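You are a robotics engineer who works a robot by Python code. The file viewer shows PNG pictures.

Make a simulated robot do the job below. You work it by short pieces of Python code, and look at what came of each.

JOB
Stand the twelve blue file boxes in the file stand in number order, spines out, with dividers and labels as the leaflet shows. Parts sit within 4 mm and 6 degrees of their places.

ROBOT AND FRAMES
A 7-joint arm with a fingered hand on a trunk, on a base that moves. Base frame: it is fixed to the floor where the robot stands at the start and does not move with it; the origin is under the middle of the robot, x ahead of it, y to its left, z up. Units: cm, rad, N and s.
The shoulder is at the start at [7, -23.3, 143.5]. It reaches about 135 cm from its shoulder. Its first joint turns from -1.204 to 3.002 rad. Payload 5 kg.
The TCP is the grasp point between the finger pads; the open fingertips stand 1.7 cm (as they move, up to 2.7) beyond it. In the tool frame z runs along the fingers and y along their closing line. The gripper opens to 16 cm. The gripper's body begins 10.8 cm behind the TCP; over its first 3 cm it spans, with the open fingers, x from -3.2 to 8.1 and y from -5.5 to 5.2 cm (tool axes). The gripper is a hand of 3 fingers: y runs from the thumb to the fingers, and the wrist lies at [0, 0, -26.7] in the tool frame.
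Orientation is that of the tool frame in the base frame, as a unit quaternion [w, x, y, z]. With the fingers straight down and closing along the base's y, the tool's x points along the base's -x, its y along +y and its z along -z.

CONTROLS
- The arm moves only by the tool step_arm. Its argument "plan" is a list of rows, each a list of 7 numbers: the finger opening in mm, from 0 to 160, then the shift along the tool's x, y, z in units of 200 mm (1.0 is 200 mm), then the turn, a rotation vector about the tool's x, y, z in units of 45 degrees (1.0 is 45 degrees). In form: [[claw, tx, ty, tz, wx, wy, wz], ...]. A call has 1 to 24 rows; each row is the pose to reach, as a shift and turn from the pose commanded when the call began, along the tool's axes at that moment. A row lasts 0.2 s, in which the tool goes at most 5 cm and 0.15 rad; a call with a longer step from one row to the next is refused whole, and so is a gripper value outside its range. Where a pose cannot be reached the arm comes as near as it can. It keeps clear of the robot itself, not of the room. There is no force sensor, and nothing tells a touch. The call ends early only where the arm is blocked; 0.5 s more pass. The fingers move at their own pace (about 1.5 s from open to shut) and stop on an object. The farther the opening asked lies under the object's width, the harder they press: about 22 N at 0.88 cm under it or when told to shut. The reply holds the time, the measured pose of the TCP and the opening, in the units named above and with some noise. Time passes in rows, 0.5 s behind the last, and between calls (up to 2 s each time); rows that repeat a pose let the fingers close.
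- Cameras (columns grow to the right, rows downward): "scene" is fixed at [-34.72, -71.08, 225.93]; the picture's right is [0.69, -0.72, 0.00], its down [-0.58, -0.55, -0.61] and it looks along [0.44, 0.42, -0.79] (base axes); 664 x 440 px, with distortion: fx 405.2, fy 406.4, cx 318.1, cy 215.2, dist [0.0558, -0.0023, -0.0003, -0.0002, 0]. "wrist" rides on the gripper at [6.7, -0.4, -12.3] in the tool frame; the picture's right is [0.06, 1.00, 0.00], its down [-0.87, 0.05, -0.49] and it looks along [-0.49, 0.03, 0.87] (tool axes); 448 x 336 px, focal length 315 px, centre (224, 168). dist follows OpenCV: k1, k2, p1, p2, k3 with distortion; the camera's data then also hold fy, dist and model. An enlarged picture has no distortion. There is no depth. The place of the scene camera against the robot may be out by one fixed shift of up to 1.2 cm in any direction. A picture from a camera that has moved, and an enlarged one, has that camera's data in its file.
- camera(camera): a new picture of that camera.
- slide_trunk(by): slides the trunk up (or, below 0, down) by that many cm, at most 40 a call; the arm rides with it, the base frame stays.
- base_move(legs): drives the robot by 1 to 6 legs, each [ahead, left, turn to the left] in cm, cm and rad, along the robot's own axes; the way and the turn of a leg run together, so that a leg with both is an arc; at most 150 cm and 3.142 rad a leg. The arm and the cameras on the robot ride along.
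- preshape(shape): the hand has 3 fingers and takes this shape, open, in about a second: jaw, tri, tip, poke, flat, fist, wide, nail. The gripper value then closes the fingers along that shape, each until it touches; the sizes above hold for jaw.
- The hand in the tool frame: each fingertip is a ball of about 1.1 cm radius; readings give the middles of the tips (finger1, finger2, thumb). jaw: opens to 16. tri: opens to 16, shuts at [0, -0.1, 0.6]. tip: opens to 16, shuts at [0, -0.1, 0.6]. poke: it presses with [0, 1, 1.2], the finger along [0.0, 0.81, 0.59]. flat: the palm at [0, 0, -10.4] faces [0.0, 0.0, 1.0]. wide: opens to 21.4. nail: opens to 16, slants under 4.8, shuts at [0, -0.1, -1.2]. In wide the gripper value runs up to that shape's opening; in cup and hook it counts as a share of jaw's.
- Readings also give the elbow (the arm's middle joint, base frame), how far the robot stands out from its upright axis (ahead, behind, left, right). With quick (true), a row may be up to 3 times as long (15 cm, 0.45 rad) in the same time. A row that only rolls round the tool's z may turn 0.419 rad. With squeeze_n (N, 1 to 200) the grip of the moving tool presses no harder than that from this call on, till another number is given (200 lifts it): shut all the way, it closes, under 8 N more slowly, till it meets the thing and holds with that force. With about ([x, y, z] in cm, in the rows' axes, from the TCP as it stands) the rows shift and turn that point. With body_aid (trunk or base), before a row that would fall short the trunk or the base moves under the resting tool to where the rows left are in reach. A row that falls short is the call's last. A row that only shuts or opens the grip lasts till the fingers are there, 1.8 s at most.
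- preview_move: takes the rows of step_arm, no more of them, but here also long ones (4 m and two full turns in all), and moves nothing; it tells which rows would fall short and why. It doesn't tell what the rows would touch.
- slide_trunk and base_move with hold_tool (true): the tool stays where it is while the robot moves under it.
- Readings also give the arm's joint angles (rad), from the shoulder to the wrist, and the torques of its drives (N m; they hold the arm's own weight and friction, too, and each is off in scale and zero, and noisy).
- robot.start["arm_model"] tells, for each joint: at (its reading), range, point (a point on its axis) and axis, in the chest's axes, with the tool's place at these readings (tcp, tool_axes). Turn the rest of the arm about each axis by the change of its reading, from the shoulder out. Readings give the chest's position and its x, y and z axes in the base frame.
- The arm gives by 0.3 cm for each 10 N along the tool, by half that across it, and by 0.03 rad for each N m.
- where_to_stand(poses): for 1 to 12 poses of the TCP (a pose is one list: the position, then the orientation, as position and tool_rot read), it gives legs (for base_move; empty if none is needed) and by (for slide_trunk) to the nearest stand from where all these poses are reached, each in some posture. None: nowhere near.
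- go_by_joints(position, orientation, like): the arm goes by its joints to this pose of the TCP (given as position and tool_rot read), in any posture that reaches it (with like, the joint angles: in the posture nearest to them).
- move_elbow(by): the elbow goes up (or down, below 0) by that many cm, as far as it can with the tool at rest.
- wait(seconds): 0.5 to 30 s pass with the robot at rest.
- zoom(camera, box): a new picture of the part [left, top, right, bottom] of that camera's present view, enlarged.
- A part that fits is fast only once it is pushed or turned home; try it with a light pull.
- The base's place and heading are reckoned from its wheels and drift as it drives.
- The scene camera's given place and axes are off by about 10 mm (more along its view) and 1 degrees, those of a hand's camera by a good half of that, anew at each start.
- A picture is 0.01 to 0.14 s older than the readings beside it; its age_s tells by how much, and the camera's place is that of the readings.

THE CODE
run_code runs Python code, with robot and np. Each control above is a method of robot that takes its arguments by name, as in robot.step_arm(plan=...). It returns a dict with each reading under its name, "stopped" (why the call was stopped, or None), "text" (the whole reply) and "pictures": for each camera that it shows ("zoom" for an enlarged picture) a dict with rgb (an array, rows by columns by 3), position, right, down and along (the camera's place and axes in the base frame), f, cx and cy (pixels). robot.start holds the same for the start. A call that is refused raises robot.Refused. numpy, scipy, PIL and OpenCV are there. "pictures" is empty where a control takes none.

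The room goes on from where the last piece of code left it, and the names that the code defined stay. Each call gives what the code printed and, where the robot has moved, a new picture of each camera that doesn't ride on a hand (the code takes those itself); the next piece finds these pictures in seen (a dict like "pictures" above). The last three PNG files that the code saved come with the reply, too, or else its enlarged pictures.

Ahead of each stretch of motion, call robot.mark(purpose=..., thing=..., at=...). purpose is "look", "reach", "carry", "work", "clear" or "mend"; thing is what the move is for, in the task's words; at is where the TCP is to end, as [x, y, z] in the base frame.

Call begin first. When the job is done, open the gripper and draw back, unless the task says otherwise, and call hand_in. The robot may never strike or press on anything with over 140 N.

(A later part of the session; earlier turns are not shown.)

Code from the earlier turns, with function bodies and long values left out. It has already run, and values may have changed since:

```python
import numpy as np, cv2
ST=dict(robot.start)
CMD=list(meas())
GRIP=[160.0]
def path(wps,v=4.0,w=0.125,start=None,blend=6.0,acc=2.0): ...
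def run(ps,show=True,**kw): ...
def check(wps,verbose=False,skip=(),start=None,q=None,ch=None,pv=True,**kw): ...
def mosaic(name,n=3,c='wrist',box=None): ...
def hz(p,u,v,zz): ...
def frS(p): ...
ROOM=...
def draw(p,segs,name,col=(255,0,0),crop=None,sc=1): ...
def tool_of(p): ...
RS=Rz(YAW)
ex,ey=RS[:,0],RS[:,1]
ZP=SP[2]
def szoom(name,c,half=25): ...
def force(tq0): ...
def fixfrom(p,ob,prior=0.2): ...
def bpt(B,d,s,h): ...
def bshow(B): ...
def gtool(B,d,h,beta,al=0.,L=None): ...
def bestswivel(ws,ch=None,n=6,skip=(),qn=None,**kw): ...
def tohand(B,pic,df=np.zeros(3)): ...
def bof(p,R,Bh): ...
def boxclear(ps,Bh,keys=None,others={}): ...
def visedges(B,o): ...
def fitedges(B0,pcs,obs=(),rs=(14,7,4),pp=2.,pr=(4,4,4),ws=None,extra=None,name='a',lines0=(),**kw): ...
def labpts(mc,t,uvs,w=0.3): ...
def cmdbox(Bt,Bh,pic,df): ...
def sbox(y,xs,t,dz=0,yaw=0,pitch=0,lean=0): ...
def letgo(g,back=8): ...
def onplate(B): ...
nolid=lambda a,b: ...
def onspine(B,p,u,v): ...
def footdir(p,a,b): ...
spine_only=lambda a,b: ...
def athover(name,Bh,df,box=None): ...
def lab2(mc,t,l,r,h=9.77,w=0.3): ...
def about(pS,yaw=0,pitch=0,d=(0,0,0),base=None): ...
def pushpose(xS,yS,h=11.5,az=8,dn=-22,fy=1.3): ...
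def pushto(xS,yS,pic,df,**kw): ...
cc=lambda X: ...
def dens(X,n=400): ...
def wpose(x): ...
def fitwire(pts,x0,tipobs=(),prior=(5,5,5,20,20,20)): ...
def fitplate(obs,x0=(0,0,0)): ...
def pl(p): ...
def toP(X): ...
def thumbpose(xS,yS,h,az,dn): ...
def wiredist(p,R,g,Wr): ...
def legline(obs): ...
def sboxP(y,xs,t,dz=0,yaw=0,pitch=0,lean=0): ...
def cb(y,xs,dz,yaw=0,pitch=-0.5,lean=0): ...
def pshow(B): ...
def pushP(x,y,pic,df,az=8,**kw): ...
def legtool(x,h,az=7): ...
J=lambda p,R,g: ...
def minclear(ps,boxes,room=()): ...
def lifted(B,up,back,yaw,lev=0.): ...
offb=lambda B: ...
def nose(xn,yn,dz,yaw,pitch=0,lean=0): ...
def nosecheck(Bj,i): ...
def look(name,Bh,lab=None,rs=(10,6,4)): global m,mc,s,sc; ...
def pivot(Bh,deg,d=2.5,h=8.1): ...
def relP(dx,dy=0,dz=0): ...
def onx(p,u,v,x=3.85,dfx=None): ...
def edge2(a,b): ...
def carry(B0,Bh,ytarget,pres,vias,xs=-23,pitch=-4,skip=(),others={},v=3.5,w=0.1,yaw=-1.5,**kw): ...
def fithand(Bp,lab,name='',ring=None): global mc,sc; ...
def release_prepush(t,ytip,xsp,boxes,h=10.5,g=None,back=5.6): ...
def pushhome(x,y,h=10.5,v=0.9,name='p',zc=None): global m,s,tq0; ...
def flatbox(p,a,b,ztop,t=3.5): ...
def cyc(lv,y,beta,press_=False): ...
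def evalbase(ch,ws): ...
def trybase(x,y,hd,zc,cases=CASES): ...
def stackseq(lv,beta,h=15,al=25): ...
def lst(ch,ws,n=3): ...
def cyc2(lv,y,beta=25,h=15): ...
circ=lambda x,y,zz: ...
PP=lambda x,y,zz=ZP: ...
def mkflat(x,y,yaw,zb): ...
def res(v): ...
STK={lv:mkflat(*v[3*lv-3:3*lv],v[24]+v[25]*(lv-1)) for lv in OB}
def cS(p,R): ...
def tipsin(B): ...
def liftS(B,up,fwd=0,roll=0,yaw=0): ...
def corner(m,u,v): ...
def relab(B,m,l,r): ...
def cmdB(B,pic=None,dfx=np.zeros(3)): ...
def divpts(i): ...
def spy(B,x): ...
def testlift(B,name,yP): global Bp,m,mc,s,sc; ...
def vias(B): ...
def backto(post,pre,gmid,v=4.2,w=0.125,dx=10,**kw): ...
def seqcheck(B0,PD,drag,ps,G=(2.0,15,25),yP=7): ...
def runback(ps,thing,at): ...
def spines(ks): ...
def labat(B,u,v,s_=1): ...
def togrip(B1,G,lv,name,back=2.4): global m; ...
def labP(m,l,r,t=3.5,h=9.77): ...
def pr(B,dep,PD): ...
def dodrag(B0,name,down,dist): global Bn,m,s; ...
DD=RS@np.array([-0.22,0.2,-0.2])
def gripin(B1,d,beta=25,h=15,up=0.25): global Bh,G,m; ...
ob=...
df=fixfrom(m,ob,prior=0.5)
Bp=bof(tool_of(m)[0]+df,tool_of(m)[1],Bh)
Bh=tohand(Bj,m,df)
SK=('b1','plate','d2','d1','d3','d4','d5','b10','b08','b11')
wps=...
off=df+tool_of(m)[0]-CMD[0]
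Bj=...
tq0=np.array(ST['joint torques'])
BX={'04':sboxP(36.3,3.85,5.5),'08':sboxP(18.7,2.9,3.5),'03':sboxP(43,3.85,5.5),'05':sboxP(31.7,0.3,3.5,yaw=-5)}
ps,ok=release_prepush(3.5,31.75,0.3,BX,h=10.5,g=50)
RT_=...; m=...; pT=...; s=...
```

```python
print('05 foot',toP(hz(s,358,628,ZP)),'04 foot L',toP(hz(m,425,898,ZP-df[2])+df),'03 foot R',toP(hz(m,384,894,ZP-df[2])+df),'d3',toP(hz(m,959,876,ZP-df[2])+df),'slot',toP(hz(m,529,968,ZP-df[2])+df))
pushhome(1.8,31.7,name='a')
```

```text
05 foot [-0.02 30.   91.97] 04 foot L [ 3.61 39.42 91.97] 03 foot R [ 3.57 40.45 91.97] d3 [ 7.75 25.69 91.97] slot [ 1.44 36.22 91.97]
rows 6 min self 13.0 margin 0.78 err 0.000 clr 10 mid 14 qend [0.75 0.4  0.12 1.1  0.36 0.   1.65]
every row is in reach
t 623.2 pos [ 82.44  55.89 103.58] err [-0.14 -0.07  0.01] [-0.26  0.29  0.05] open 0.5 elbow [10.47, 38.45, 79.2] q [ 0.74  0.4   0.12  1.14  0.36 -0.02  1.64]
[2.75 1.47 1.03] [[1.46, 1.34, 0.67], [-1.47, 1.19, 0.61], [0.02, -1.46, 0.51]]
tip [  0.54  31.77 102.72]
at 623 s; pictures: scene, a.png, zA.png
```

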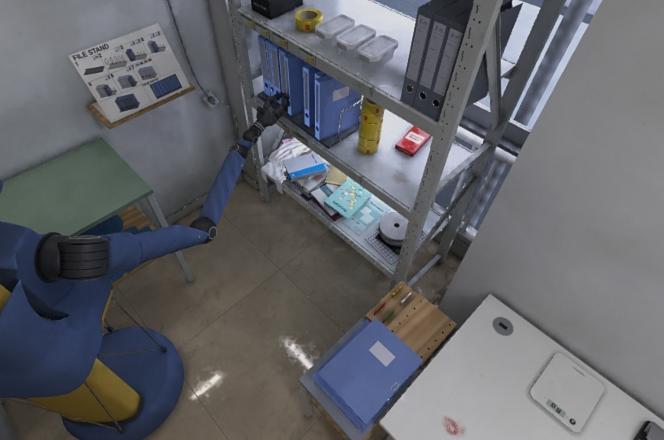

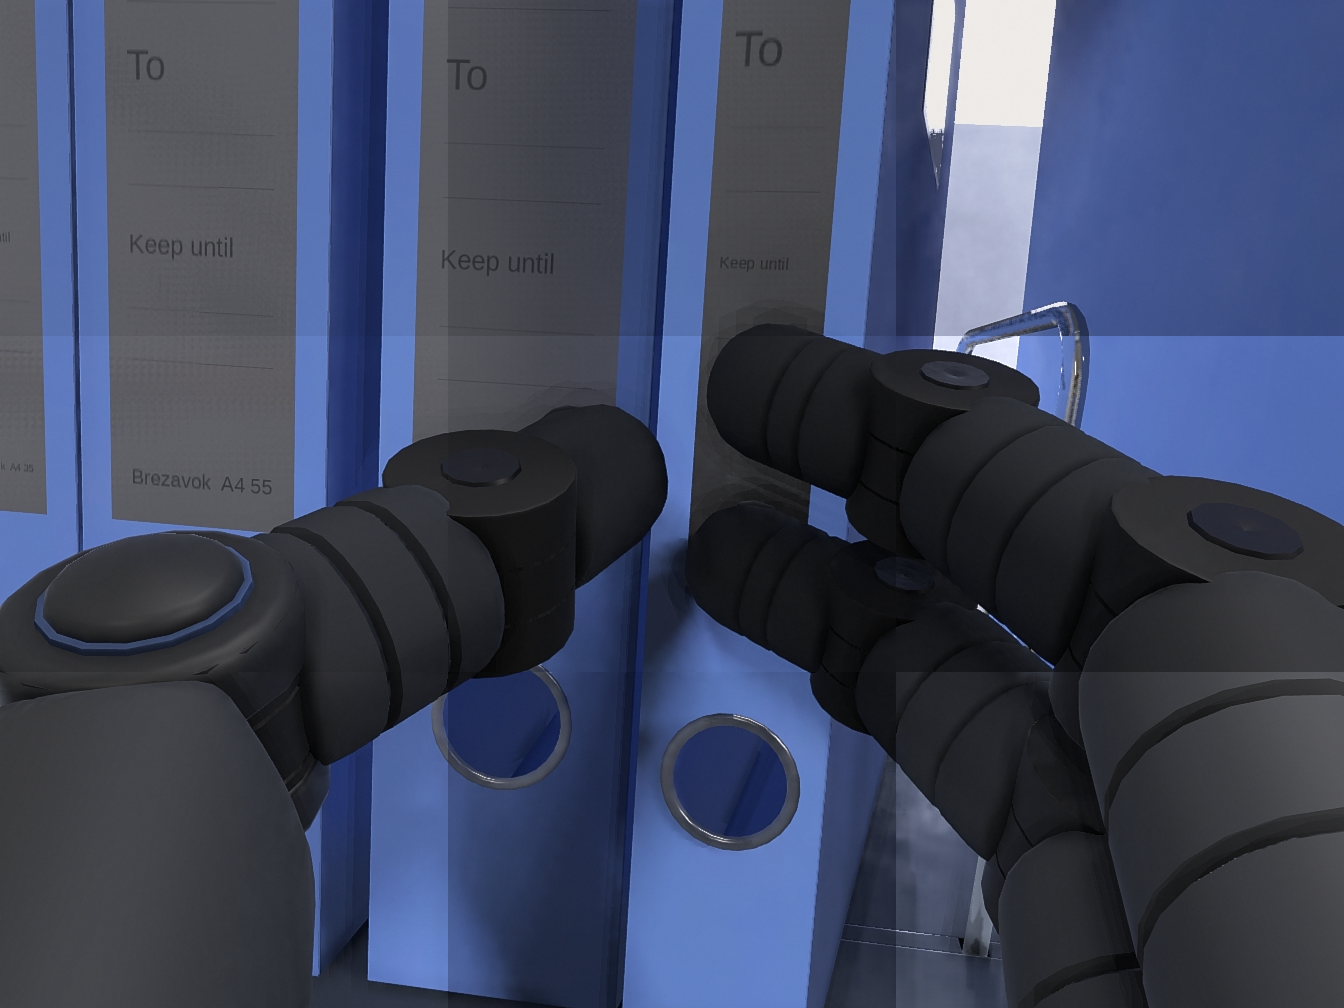

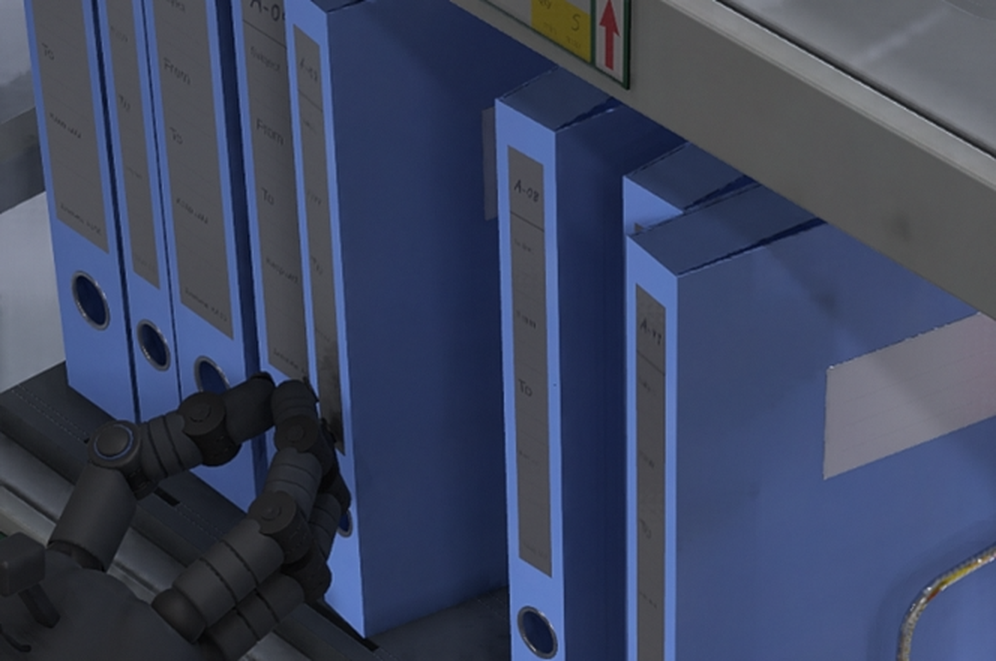

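```python
pushhome(3.85,31.7,name='a')
print('05 foot',toP(hz(s,0,0,ZP)) if 0 else '')
```

```text
rows 5 min self 13.6 margin 0.80 err 0.000 clr 8 mid 14 qend [0.8  0.4  0.12 1.   0.35 0.05 1.65]
every row is in reach
t 624.7 pos [ 84.55  55.6  103.59] err [-0.26 -0.13  0.22] [ 0.07  0.02 -0.08] open 0.5 elbow [12.03, 40.01, 81.13] q [0.79 0.4  0.13 1.05 0.35 0.03 1.64]
[ 4.37  0.28 -0.81] [[1.46, 1.34, 0.67], [-1.53, 0.9, 0.34], [0.02, -1.46, 0.51]]
tip [  2.39  31.94 102.32]
05 foot
at 625 s; pictures: scene, a.png, zA.png
```

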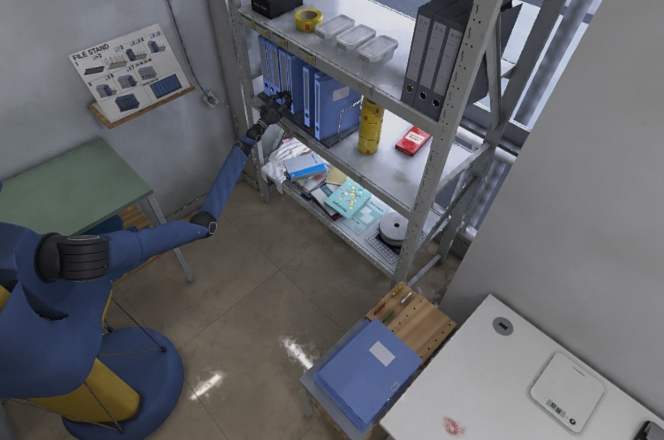

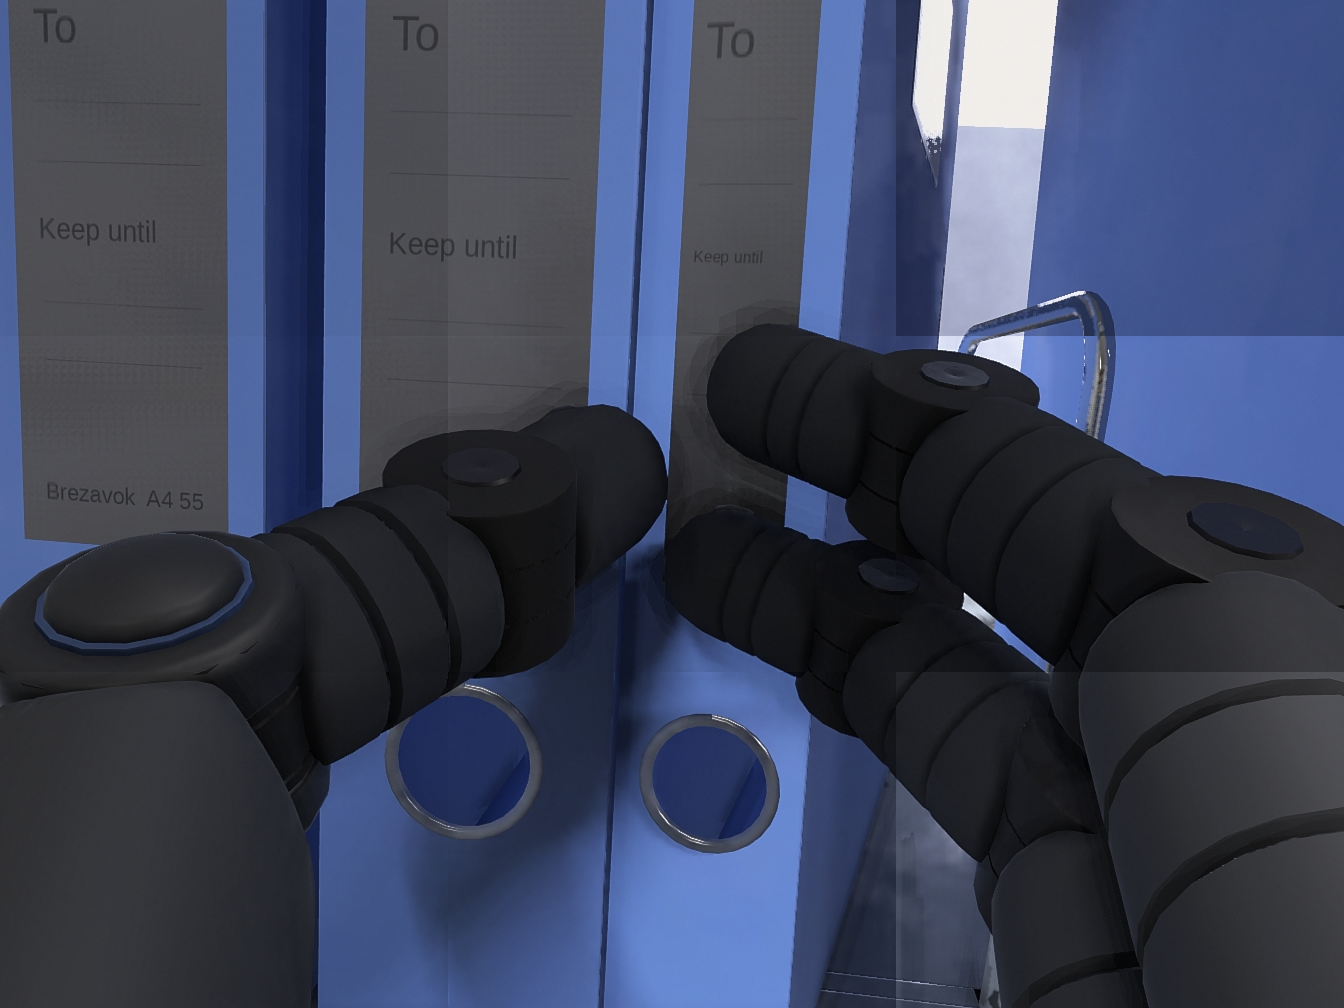

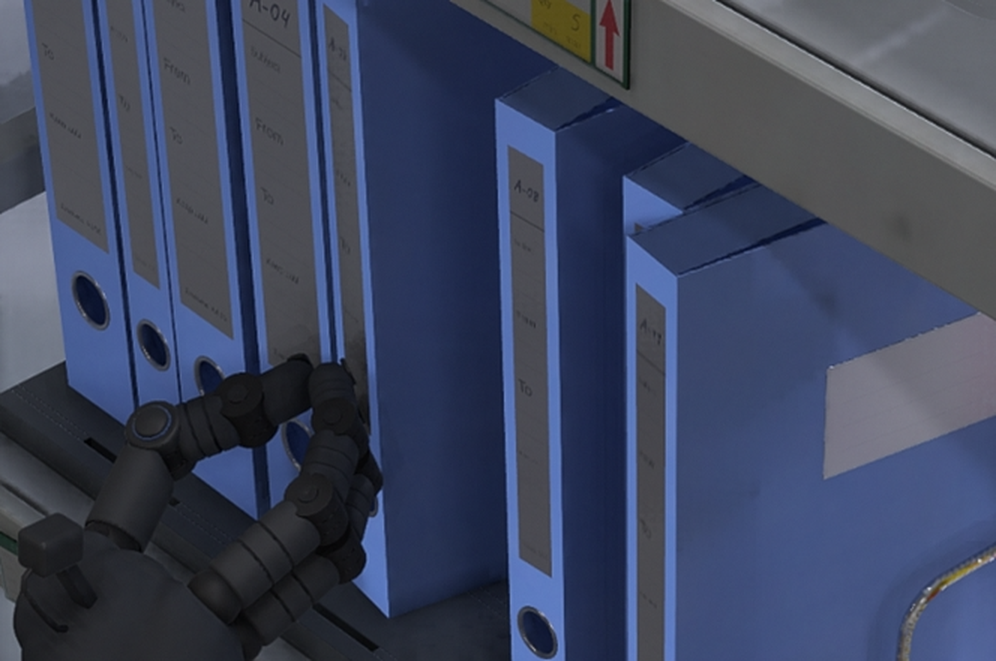

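```python
print('05 foot',toP(hz(s,389,618,ZP)),'slot ends',toP(hz(s,317,607,ZP)),toP(hz(s,377,649,ZP)))
print([onx(m,u,v,3.62) for u,v in((265,300),(323,300),(636,300),(641,300),(839,300),(319,950),(602,950),(606,950),(796,950))])
def presscheck(B0,PD,drag,lv,n=3,ch=None):
    B=(B0[0]+ey*drag,B0[1],3.5);gp,gR=gtool(B,1.8,PD[1],25)
    ws=[pr(B0,-2,PD),pr(B0,0.9,PD),pr(B,0.9,PD),pr(B,-1,PD),(gp+ey*2.5,gR,46),(gp,gR,46)]
    minclear([(w[0]-DD,w[1],w[2]) for w in ws[:3]],{k:STK[k] for k in range(1,lv)},('stool','holder'))
    bestswivel([w[:2] for w in ws],n=n,skip=('stack','stool','holder'),ch=ch)
for PD in((4.0,15,25,40,15.5),(4.0,15,15,38,15),(4.0,15,5,36,14.5),(3.6,15,15,36,14.5)):
    print(PD);presscheck(STK[4],PD,6.0,4)
```

```text
05 foot [ 3.52 30.32 91.97] slot ends [ 1.53 33.25 91.97] [ 1.62 28.92 91.97]
[array([ 40.56, 106.28]), array([ 39.48, 106.34]), array([ 33.93, 106.62]), array([ 33.84, 106.62]), array([ 30.53, 106.79]), array([39.42, 94.02]), array([33.92, 94.73]), array([33.84, 94.74]), array([30.36, 95.18])]
(4.0, 15, 25, 40, 15.5)
{1: (2.0, 1, 16), 2: (4.3, 0, 16), 3: (2.4, 0, 16), 'stool': (1.1, 1, 16), 'holder': (19.2, 1, 0)}
cost 0.7 [-0.2   0.3   1.4   1.8   0.75 -1.24 -0.17] m 0.48 self 7.3 clr 40.7 err 0.0 end [-0.27  0.15  1.15  1.72  0.81 -0.34  0.09]
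cost 0.7 [ 0.94  0.57  2.    1.81  0.59 -0.75 -1.47] m 0.33 self 11.6 clr 22.0 err 0.0 end [ 0.77  0.3   2.24  1.75 -0.41 -0.19 -0.75]
cost 0.7 [ 0.63  0.45  1.86  1.8   0.75 -0.87 -1.2 ] m 0.51 self 7.5 clr 23.3 err 0.0 end [ 0.52  0.15  1.97  1.76 -0.08 -0.15 -0.52]
(4.0, 15, 15, 38, 15)
{1: (1.9, 1, 16), 2: (4.1, 0, 16), 3: (2.2, 0, 16), 'stool': (1.1, 1, 16), 'holder': (19.1, 1, 0)}
cost 0.7 [ 1.02  0.56  2.    1.77  0.52 -0.52 -1.36] m 0.38 self 10.7 clr 21.5 err 0.0 end [ 0.73  0.26  2.19  1.75 -0.35 -0.18 -0.7 ]
cost 0.7 [ 0.72  0.45  1.84  1.76  0.75 -0.63 -1.12] m 0.49 self 6.9 clr 23.7 err 0.0 end [ 0.47  0.13  1.92  1.76 -0.02 -0.15 -0.48]
cost 0.9 [ 1.34  0.7   2.11  1.78  0.28 -0.45 -1.59] m 0.13 self 15.1 clr 26.5 err 0.0 end [ 0.96  0.46  2.43  1.73 -0.67 -0.28 -0.92]
(4.0, 15, 5, 36, 14.5)
{1: (1.5, 1, 16), 2: (3.7, 0, 16), 3: (1.8, 0, 16), 'stool': (1.2, 1, 16), 'holder': (16.8, 1, 30)}
cost 0.7 [ 1.18  0.61  2.04  1.71  0.4  -0.26 -1.32] m 0.33 self 11.6 clr 21.7 err 0.0 end [ 0.78  0.3   2.24  1.75 -0.41 -0.2  -0.75]
cost 0.7 [ 0.89  0.5   1.89  1.69  0.67 -0.35 -1.11] m 0.52 self 7.7 clr 22.2 err 0.0 end [ 0.53  0.15  1.99  1.76 -0.1  -0.15 -0.53]
cost 1.0 [ 0.31  0.41  1.51  1.64  1.15 -0.68 -0.71] m 0.26 self 5.8 clr 38.3 err 0.0 end [-0.03  0.08  1.4   1.74  0.55 -0.23 -0.09]
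(3.6, 15, 15, 36, 14.5)
{1: (1.6, 1, 16), 2: (3.8, 0, 16), 3: (1.9, 0, 16), 'stool': (1.2, 1, 16), 'holder': (19.1, 1, 0)}
cost 0.7 [ 0.9   0.5   1.95  1.77  0.56 -0.55 -1.22] m 0.48 self 9.1 clr 21.6 err 0.0 end [ 0.63  0.2   2.08  1.76 -0.22 -0.16 -0.61]
cost 0.7 [ 1.2   0.63  2.09  1.78  0.32 -0.47 -1.46] m 0.23 self 13.4 clr 23.7 err 0.0 end [ 0.87  0.37  2.34  1.74 -0.54 -0.23 -0.83]
cost 0.7 [-0.01  0.35  1.38  1.72  1.12 -1.   -0.51] m 0.22 self 6.9 clr 42.9 err 0.0 end [-0.22  0.13  1.21  1.73  0.76 -0.31  0.05]
at 625 s; pictures: none, as the robot has not moved
```

```python
B0=STK[4];PD=(4.0,15,25,40,15.3);a=pr(B0,-2.2,PD)
ROOM['b1']=([4.2,26,92],[29.5,56,124.5])
ps,ok=backto([(a[0]+ey*6+[0,0,1],a[1],a[2]),a,pr(B0,-0.4,PD)],[relP(-5,0,0.2)+(10,)],120,qgoal=np.array([-0.5,0.3,1.25,1.8,0.6,-1.3,0.25]),wg=0.5)
minclear([(p-DD,R,g) for p,R,g in ps],{k:STK[k] for k in(4,3,2,1)},('mid','postR','stool','holder','b08','b11'))
_=seqcheck(B0,PD,6.0,ps,yP=23)
```

```text
cost 2.6 margin 0.44 self 10.8 clr 2.2 err 0.0 qend [-0.4   0.28  1.33  1.8   0.44 -1.28  0.32]
  via [-24. -10.  87.] az -21 dn 12 y_z 0.44
rows 33 min self 10.8 margin 0.44 err 0.000 clr 9 stack 14 qend [-0.4   0.28  1.33  1.8   0.43 -1.28  0.33]
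every row is in reach
{4: (0.4, 32, 8), 3: (2.5, 31, 16), 2: (4.1, 32, 16), 1: (1.9, 32, 16), 'mid': (5.9, 0, 32), 'postR': (35.3, 18, 0), 'stool': (2.5, 32, 16), 'holder': (19.8, 32, 0), 'b08': (6.4, 0, 12), 'b11': (9.3, 5, 8)}
0 [ 14. -39.  65.] [-0.4   0.28  1.32  1.8   0.44 -1.27  0.34] e 0.00 self 10.7 elb [-35.   4.  66.] clr 27 holder 14
3 [ 14. -34.  67.] [-0.63  0.33  1.04  1.89  0.75 -1.29  0.44] e 0.00 self 11.5 elb [-41.  -3.  72.] clr 30 holder 14
6 [ 16. -35.  68.] [-0.79  0.51  0.64  1.74  1.36 -0.92  0.41] e 0.00 self 14.8 elb [-38. -11.  79.] clr 28 holder 14
9 [ 16. -32.  73.] [-0.69  0.47  0.64  1.76  1.47 -0.67  0.21] e 0.00 self 14.0 elb [-37.  -8.  75.] clr 30 holder 14
12 [ 21. -24.  79.] [-0.8   0.49  0.62  1.97  1.32 -0.65  0.5 ] e 0.00 self 14.4 elb [-39. -11.  79.] clr 35 holder 14
15 [ 26. -16.  85.] [-0.93  0.55  0.63  2.07  1.12 -0.53  0.96] e 0.00 self 15.5 elb [-40. -15.  85.] clr 39 holder 14
18 [32. -7. 90.] [-0.94  0.62  0.62  2.09  1.02 -0.38  1.27] e 0.00 self 16.8 elb [-36. -17.  86.] clr 42 holder 14
21 [37.  3. 93.] [-0.75  0.69  0.52  2.13  1.03 -0.42  1.28] e 0.00 self 18.0 elb [-28. -14.  82.] clr 49 holder 14
24 [42. 13. 97.] [-0.51  0.75  0.37  2.12  1.04 -0.44  1.3 ] e 0.00 self 18.9 elb [-19.  -9.  78.] clr 45 green 12
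27 [ 47.  24. 101.] [-0.23  0.77  0.19  2.07  1.03 -0.43  1.35] e 0.00 self 19.0 elb [-11.  -2.  76.] clr 36 green 12
30 [ 52.  34. 104.] [ 0.05  0.73  0.03  1.96  0.98 -0.38  1.44] e 0.00 self 18.1 elb [-4.  7. 74.] clr 29 green 12
33 [ 57.  44. 108.] [ 0.3   0.65 -0.1   1.81  0.92 -0.29  1.55] e 0.00 self 16.5 elb [ 2. 17. 73.] clr 23 green 12
36 [ 66.  48. 109.] [ 0.47  0.62 -0.14  1.56  0.83 -0.19  1.71] e 0.00 self 16.1 elb [ 7. 23. 76.] clr 25 mid 14
39 [ 77.  46. 108.] [ 0.65  0.61 -0.15  1.2   0.72 -0.03  1.85] e 0.00 self 16.4 elb [12. 27. 80.] clr 14 mid 14
41 [ 81.  46. 107.] [ 0.73  0.6  -0.16  1.06  0.69  0.04  1.89] e 0.00 self 16.4 elb [14. 30. 83.] clr 10 mid 14
rows 42 min self 10.5 margin 0.00 err 0.002 clr 10 mid 14 qend [ 0.73  0.6  -0.16  1.06  0.69  0.04  1.89]
at 625 s; pictures: scene
```

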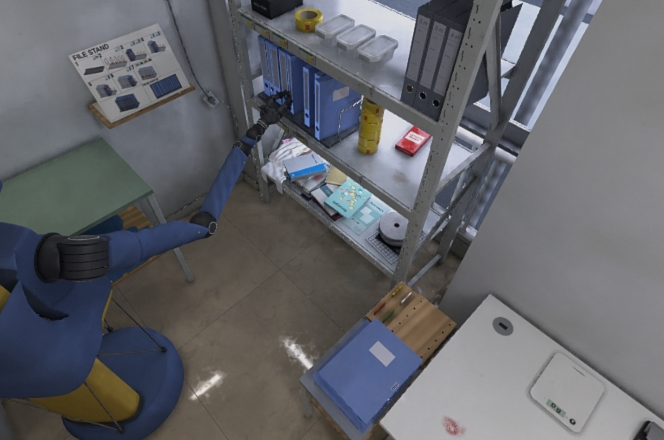

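```python
robot.mark(purpose='clear',thing='file box A-05',at=list(map(float,relP(-5)[0])))
ps,ok=backto([(a[0]+ey*6+[0,0,1],a[1],a[2]),a,pr(B0,-0.4,PD)],[relP(-5,0,0.2)+(10,)],120,qgoal=np.array([-0.3,0.3,1.4,1.8,0.55,-1.27,0.1]),wg=1.0)
c=minclear([(p-DD,R,g) for p,R,g in ps],{k:STK[k] for k in(4,3,2,1)},('mid','postR','stool','holder','b08','b11'))
if ok and c>0.3:
    runback(ps,'file box A-07',ps[-1][0]);m=mosaic('a');tq0=np.array(ST['joint torques']);tipsin(B0);draw(m,spines((4,3,2,1)),'a');sA=szoom('zA',frS([10,30,ZP+10]),45)
```

```text
cost 2.7 margin 0.43 self 10.8 clr 2.2 err 0.1 qend [-0.33  0.28  1.35  1.8   0.54 -1.26  0.16]
  via [-26.  -9.  87.] az -22 dn 11 y_z 0.42
rows 33 min self 10.8 margin 0.43 err 0.000 clr 9 stack 14 qend [-0.34  0.28  1.35  1.8   0.53 -1.27  0.19]
every row is in reach
{4: (0.4, 32, 8), 3: (2.5, 31, 16), 2: (4.1, 32, 16), 1: (1.9, 32, 16), 'mid': (5.9, 0, 32), 'postR': (36.8, 18, 0), 'stool': (2.5, 32, 16), 'holder': (19.8, 32, 0), 'b08': (6.4, 0, 12), 'b11': (9.9, 5, 8)}
t 633.0 pos [ 13.71 -39.77  65.89] err [ 0.14 -0.18  0.17] [ 0.1  -0.05 -0.02] open 12.91 elbow [-32.77, 5.65, 64.97] q [-0.34  0.28  1.34  1.82  0.56 -1.27  0.16]
cmd-tool [-0.51  0.02 -0.12] [-0.08  0.27 -0.01]
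  tip S [-55.92 -72.02  71.15] in box (d,left,h) [ 3.1  -3.   16.63]
  tip S [-58.66 -73.25  71.22] in box (d,left,h) [ 4.38 -3.07 13.91]
  tip S [-61.35 -63.67  59.57] in box (d,left,h) [-5.16  8.57 11.08]
at 633 s; pictures: scene, a.png, zA.png
```

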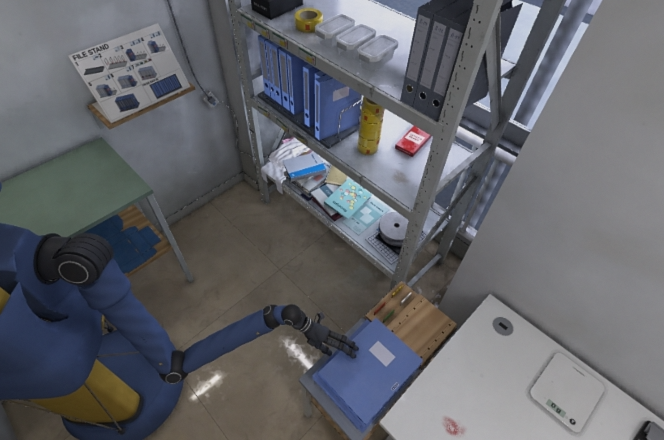

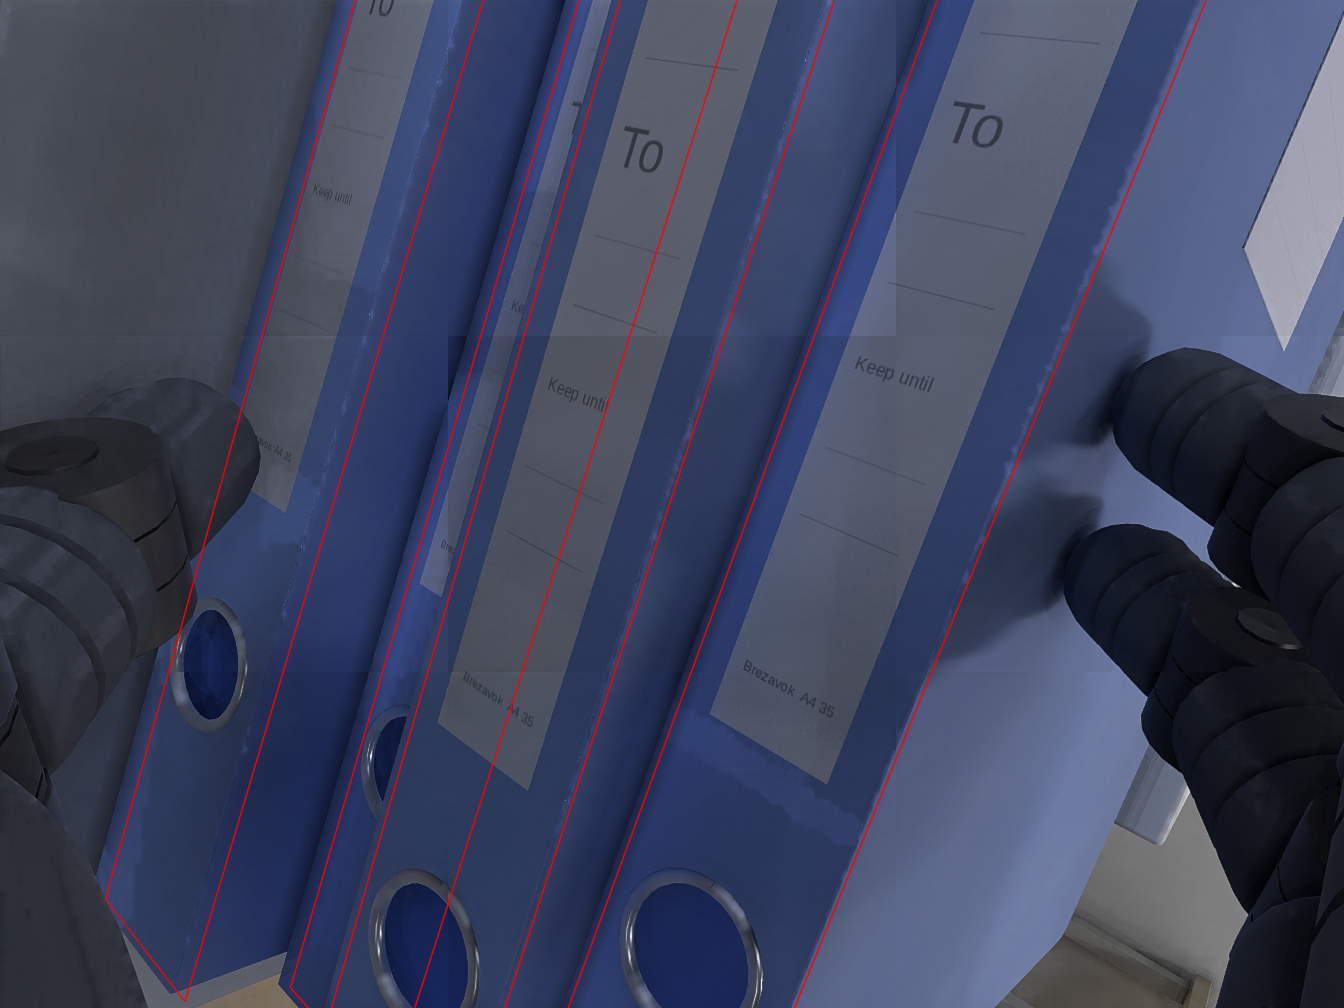

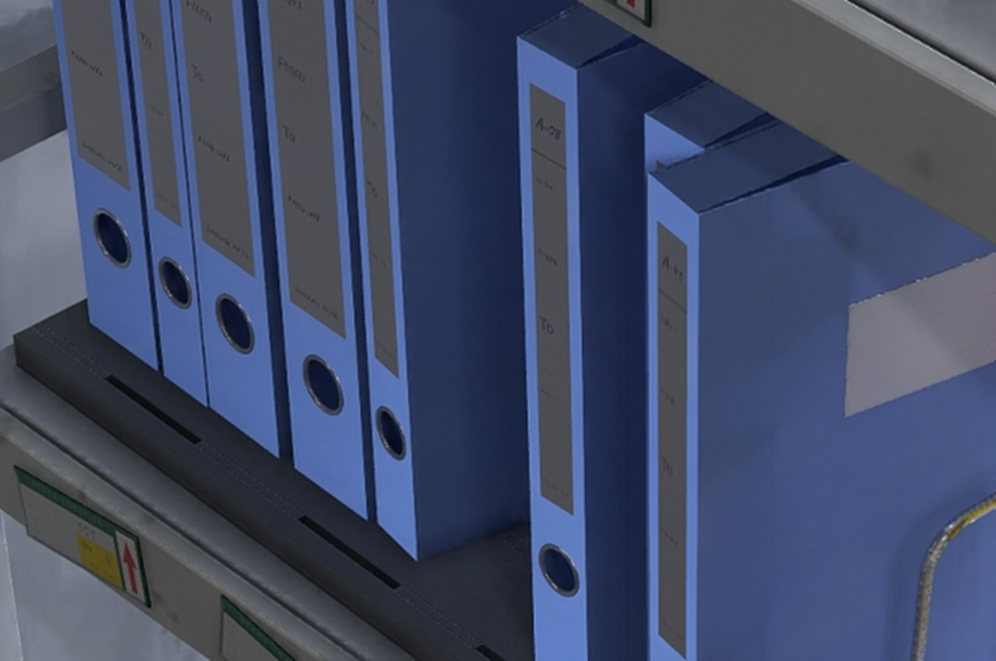

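```python
print([toP(hz(sA,u,v,ZP)).round(2) for u,v in((90,322),(160,369),(208,405),(279,458),(294,466),(367,520),(377,524),(417,561))])
B1=dodrag(B0,'A-07',1.0,5.7);bshow(B1)
```

```text
[array([ 3.61, 55.26, 91.97]), array([ 3.8 , 49.84, 91.97]), array([ 3.73, 45.96, 91.97]), array([ 3.65, 40.35, 91.97]), array([ 3.79, 39.37, 91.97]), array([ 3.73, 33.79, 91.97]), array([ 3.89, 33.24, 91.97]), array([ 3.5 , 29.81, 91.97])]
t 635.3 pos [ 14.19 -34.3   65.25] err [ 0.13 -0.38  0.53] [-0.6  -0.53  0.02] open 13.07 elbow [-36.34, 2.57, 66.83] q [-0.45  0.28  1.16  1.89  0.76 -1.31  0.19]
[-4.23  3.63 -6.54] [[1.48, 7.57, 0.65], [-1.46, 7.53, 0.6], [-0.05, -7.72, 0.55]]
edges 79 within 2px 73 pts [0.] sd [0.06 0.06 0.09] [0.72 0.28 0.18]
  flat: spine corner (cover) [-72.44 -62.86  69.92] open corner [-73.3  -86.5   69.93] centre [-56.88 -75.27  68.15] yaw -2.1 rise d/h 0.0 -0.1
  flat: spine corner (cover) [-72.44 -62.86  69.9 ] open corner [-73.31 -86.5   69.9 ] centre [-56.88 -75.27  68.15] yaw -2.1 rise d/h 0.0 0.0
at 635 s; pictures: scene, zS.png, b.png, a.png
```

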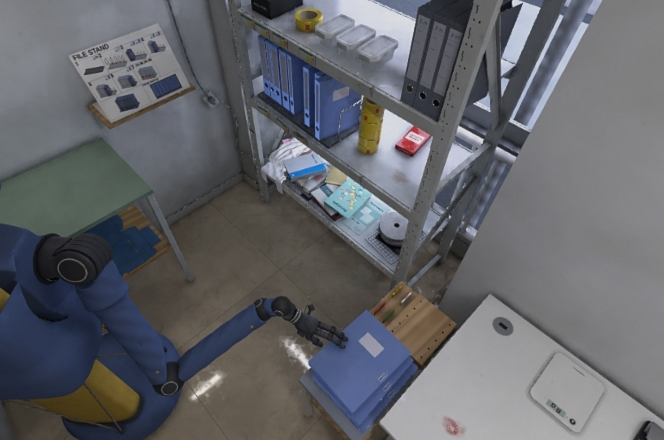

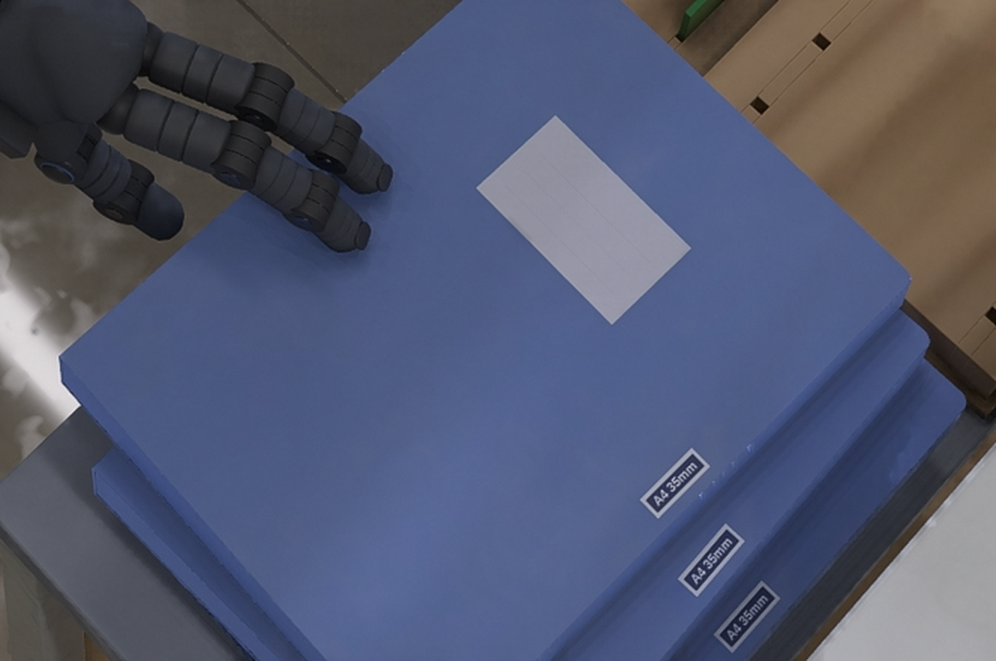

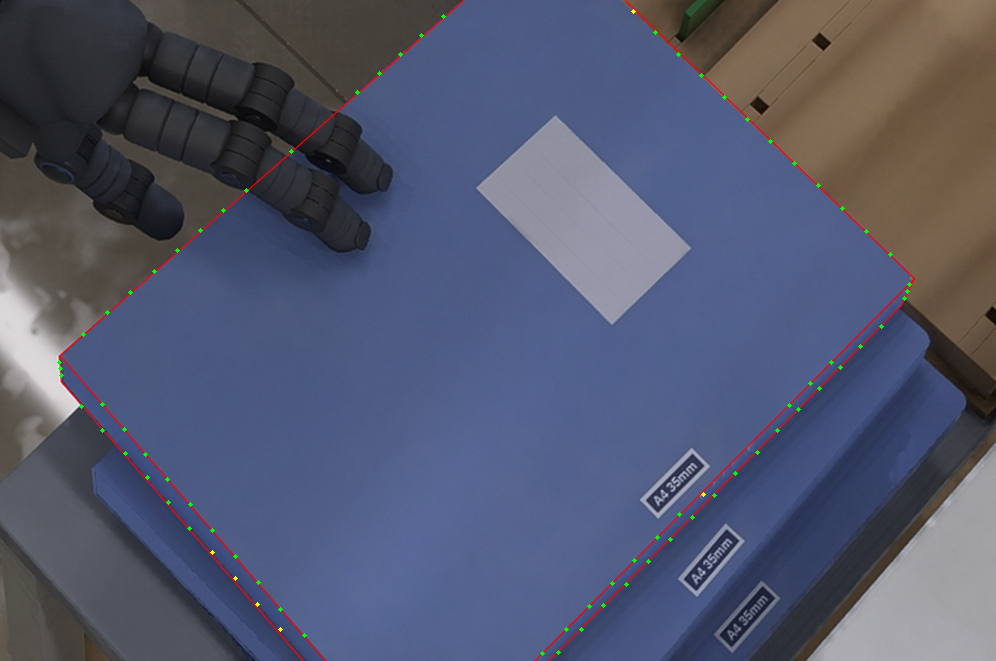

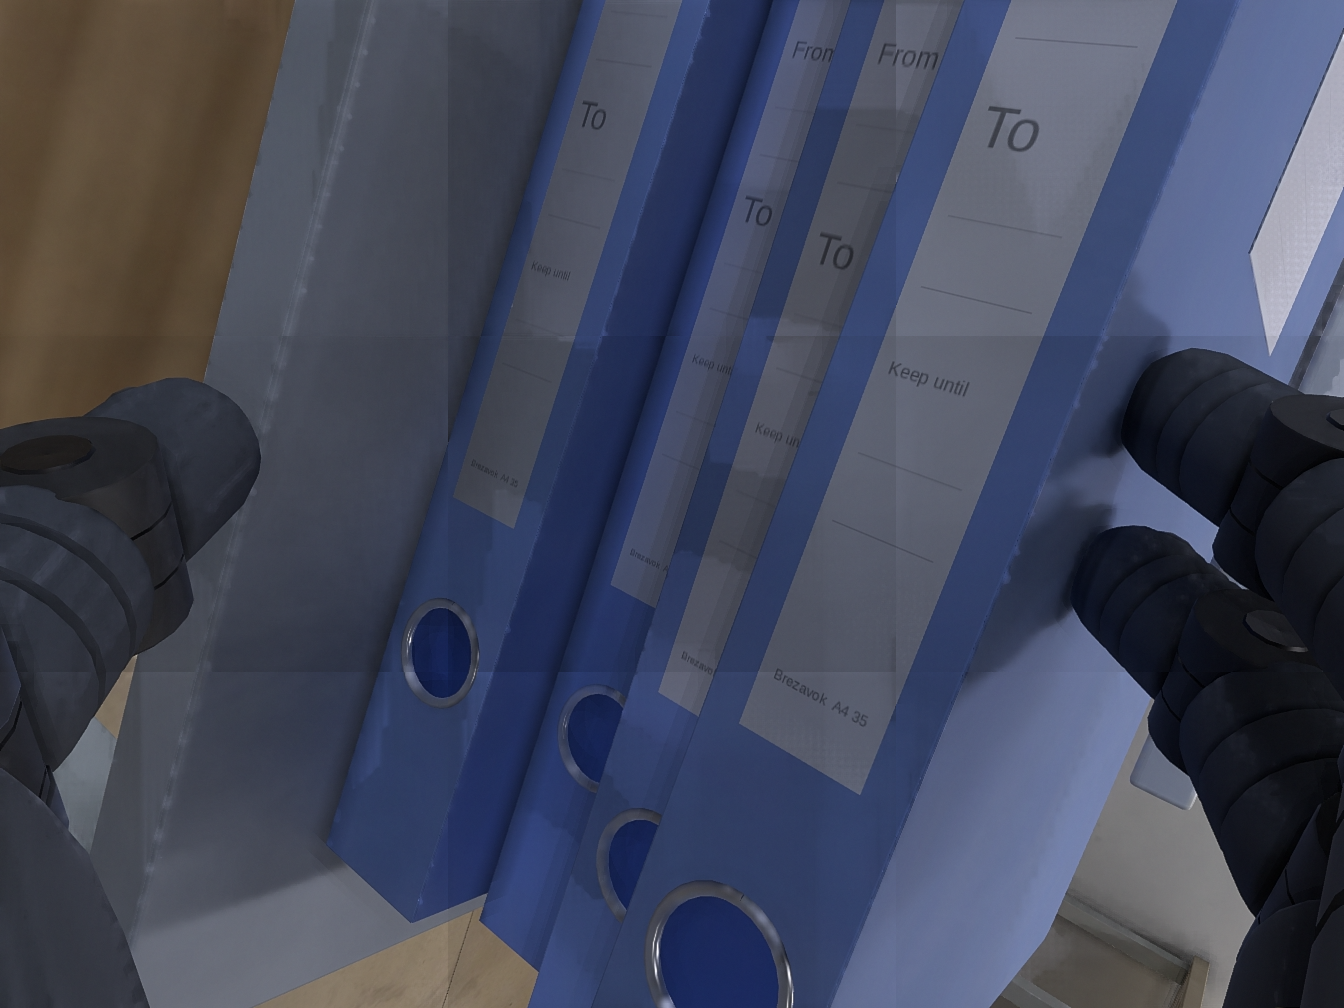

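```python
DD=RS@np.array([-0.28,0.18,-0.15])
def togrip(B1,G,lv,name,back=2.4,go=True,drop=15):
    global m
    gp,gR=gtool(B1,*G)
    wps=[(CMD[0]+[0,0,1.9]+ey*0.4,CMD[1],GRIP[0]-drop),(gp+DD+ey*(back+0.6)+[0,0,0.2],gR,46),(gp+DD+ey*back+[0,0,0.15],gR,46)]
    ps,qe,ok=check(wps,v=1.8,w=0.09,blend=0.8,skip=('stack','stool','holder'))
    c=minclear([(p-DD,R,g) for p,R,g in ps[2:]],{'top':B1,**{k:STK[k] for k in range(1,lv)}},('stool',))
    robot.mark(purpose='reach',thing='file box '+name,at=list(map(float,gp)))
    if ok and c>0.15 and go:run(ps);m=mosaic('a');tipsin(B1);draw(m,spines(range(max(lv-3,1),lv))+[[bpt(B1,0,s_,h) for s_,h in((-1,0),(-1,32),(1,32),(1,0),(-1,0))]],'a')
    return ps
ps=togrip(B1,(1.6,15,25),4,'A-07')
```

```text
rows 12 min self 10.7 margin 0.15 err 0.000 clr 41 desk 14 qend [-0.6   0.38  0.72  1.69  1.31 -0.61  0.28]
every row is in reach
{'top': (0.6, 9, 16), 1: (5.8, 5, 16), 2: (5.7, 9, 16), 3: (3.0, 9, 16), 'stool': (4.8, 1, 16)}
t 638.2 pos [ 16.25 -34.3   68.26] err [ 0.2  -0.37  0.11] [ 0.19 -0.13  0.1 ] open 4.65 elbow [-38.07, -0.32, 68.7] q [-0.54  0.32  0.81  1.72  1.22 -0.55  0.23]
cmd-tool [-0.23  0.21 -0.12] [-0.19  0.15 -0.16]
  tip S [-56.19 -62.08  71.61] in box (d,left,h) [-1.38 -3.46 16.21]
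  tip S [-58.87 -63.27  71.63] in box (d,left,h) [-0.09 -3.48 13.58]
  tip S [-57.63 -62.55  64.92] in box (d,left,h) [-0.85  3.23 14.79]
at 638 s; pictures: scene, a.png
```

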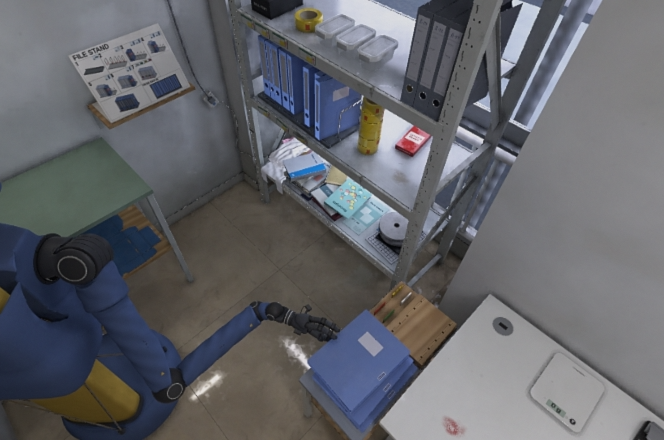

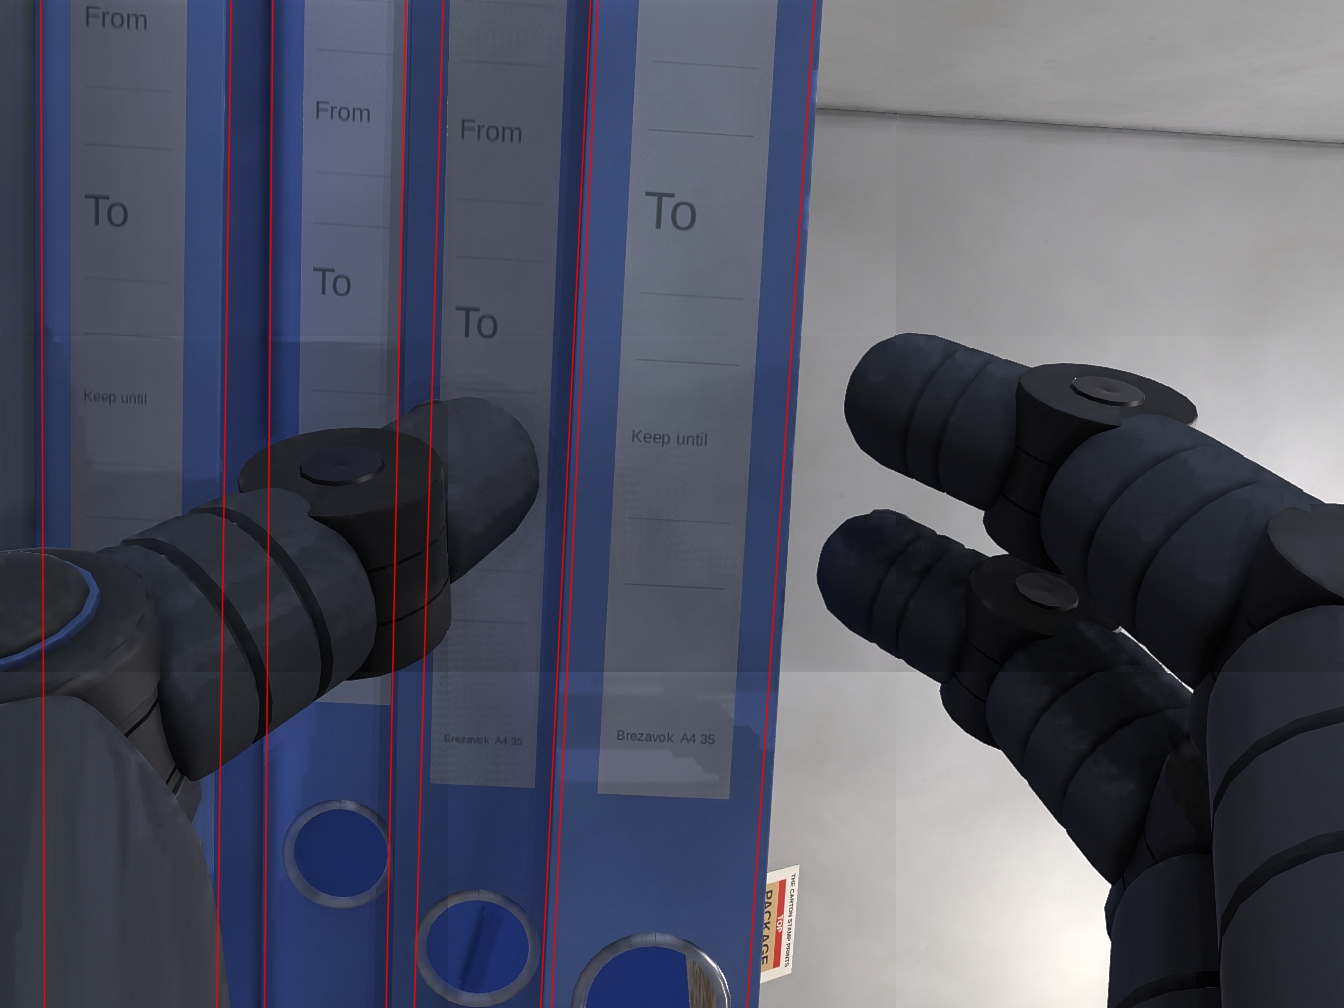

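```python
B1=relab(B1,m,(598,793),(729,799));STK[3]=relab(STK[3],m,(430,784),(535,788))
ov=spy(B1,-57.6)-spy(STK[3],-57.6);print('overhang',ov)
gripin(B1,min(ov-1.6,1.6))
```

```text
res [ 0.  -0.4 -0.   0.4] sd [0.04 0.08 0.01] [0.05 0.05 0.05]
  flat: spine corner (cover) [-72.54 -62.48  70.  ] open corner [-73.4  -86.11  70.  ] centre [-56.98 -74.88  68.25] yaw -2.1 rise d/h -0.0 -0.0
res [-0.   0.2  0.  -0.2] sd [0.05 0.13 0.02] [0.05 0.05 0.05]
  flat: spine corner (cover) [-74.22 -67.05  66.45] open corner [-73.61 -90.7   66.45] centre [-57.92 -78.46  64.7 ] yaw 1.5 rise d/h -0.0 -0.0
overhang 3.601055940667713
t 641.0 pos [ 16.   -36.02  68.48] err [ 0.17 -0.12  0.1 ] [-0.14 -0.12  0.35] open 3.18 elbow [-38.49, -0.82, 69.36] q [-0.56  0.32  0.83  1.7   1.19 -0.55  0.26]
cmd-tool [-0.15  0.14 -0.04] [ 0.14  0.18 -0.22]
  tip S [-56.27 -64.    70.84] in box (d,left,h) [ 0.93 -2.59 16.31]
  tip S [-59.08 -65.15  70.79] in box (d,left,h) [ 2.18 -2.55 13.55]
  tip S [-57.82 -64.44  65.6 ] in box (d,left,h) [ 1.43  2.65 14.78]
3.18 [[1.51, 2.42, 0.61], [-1.52, 2.37, 0.57], [-0.08, -2.82, 0.38]]
  in hand: turn about box axes (d,left,up) [-0.08  0.06  0.33] TCP in box [ 1.03 -0.17 14.69]
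at 641 s; pictures: scene, a.png
```

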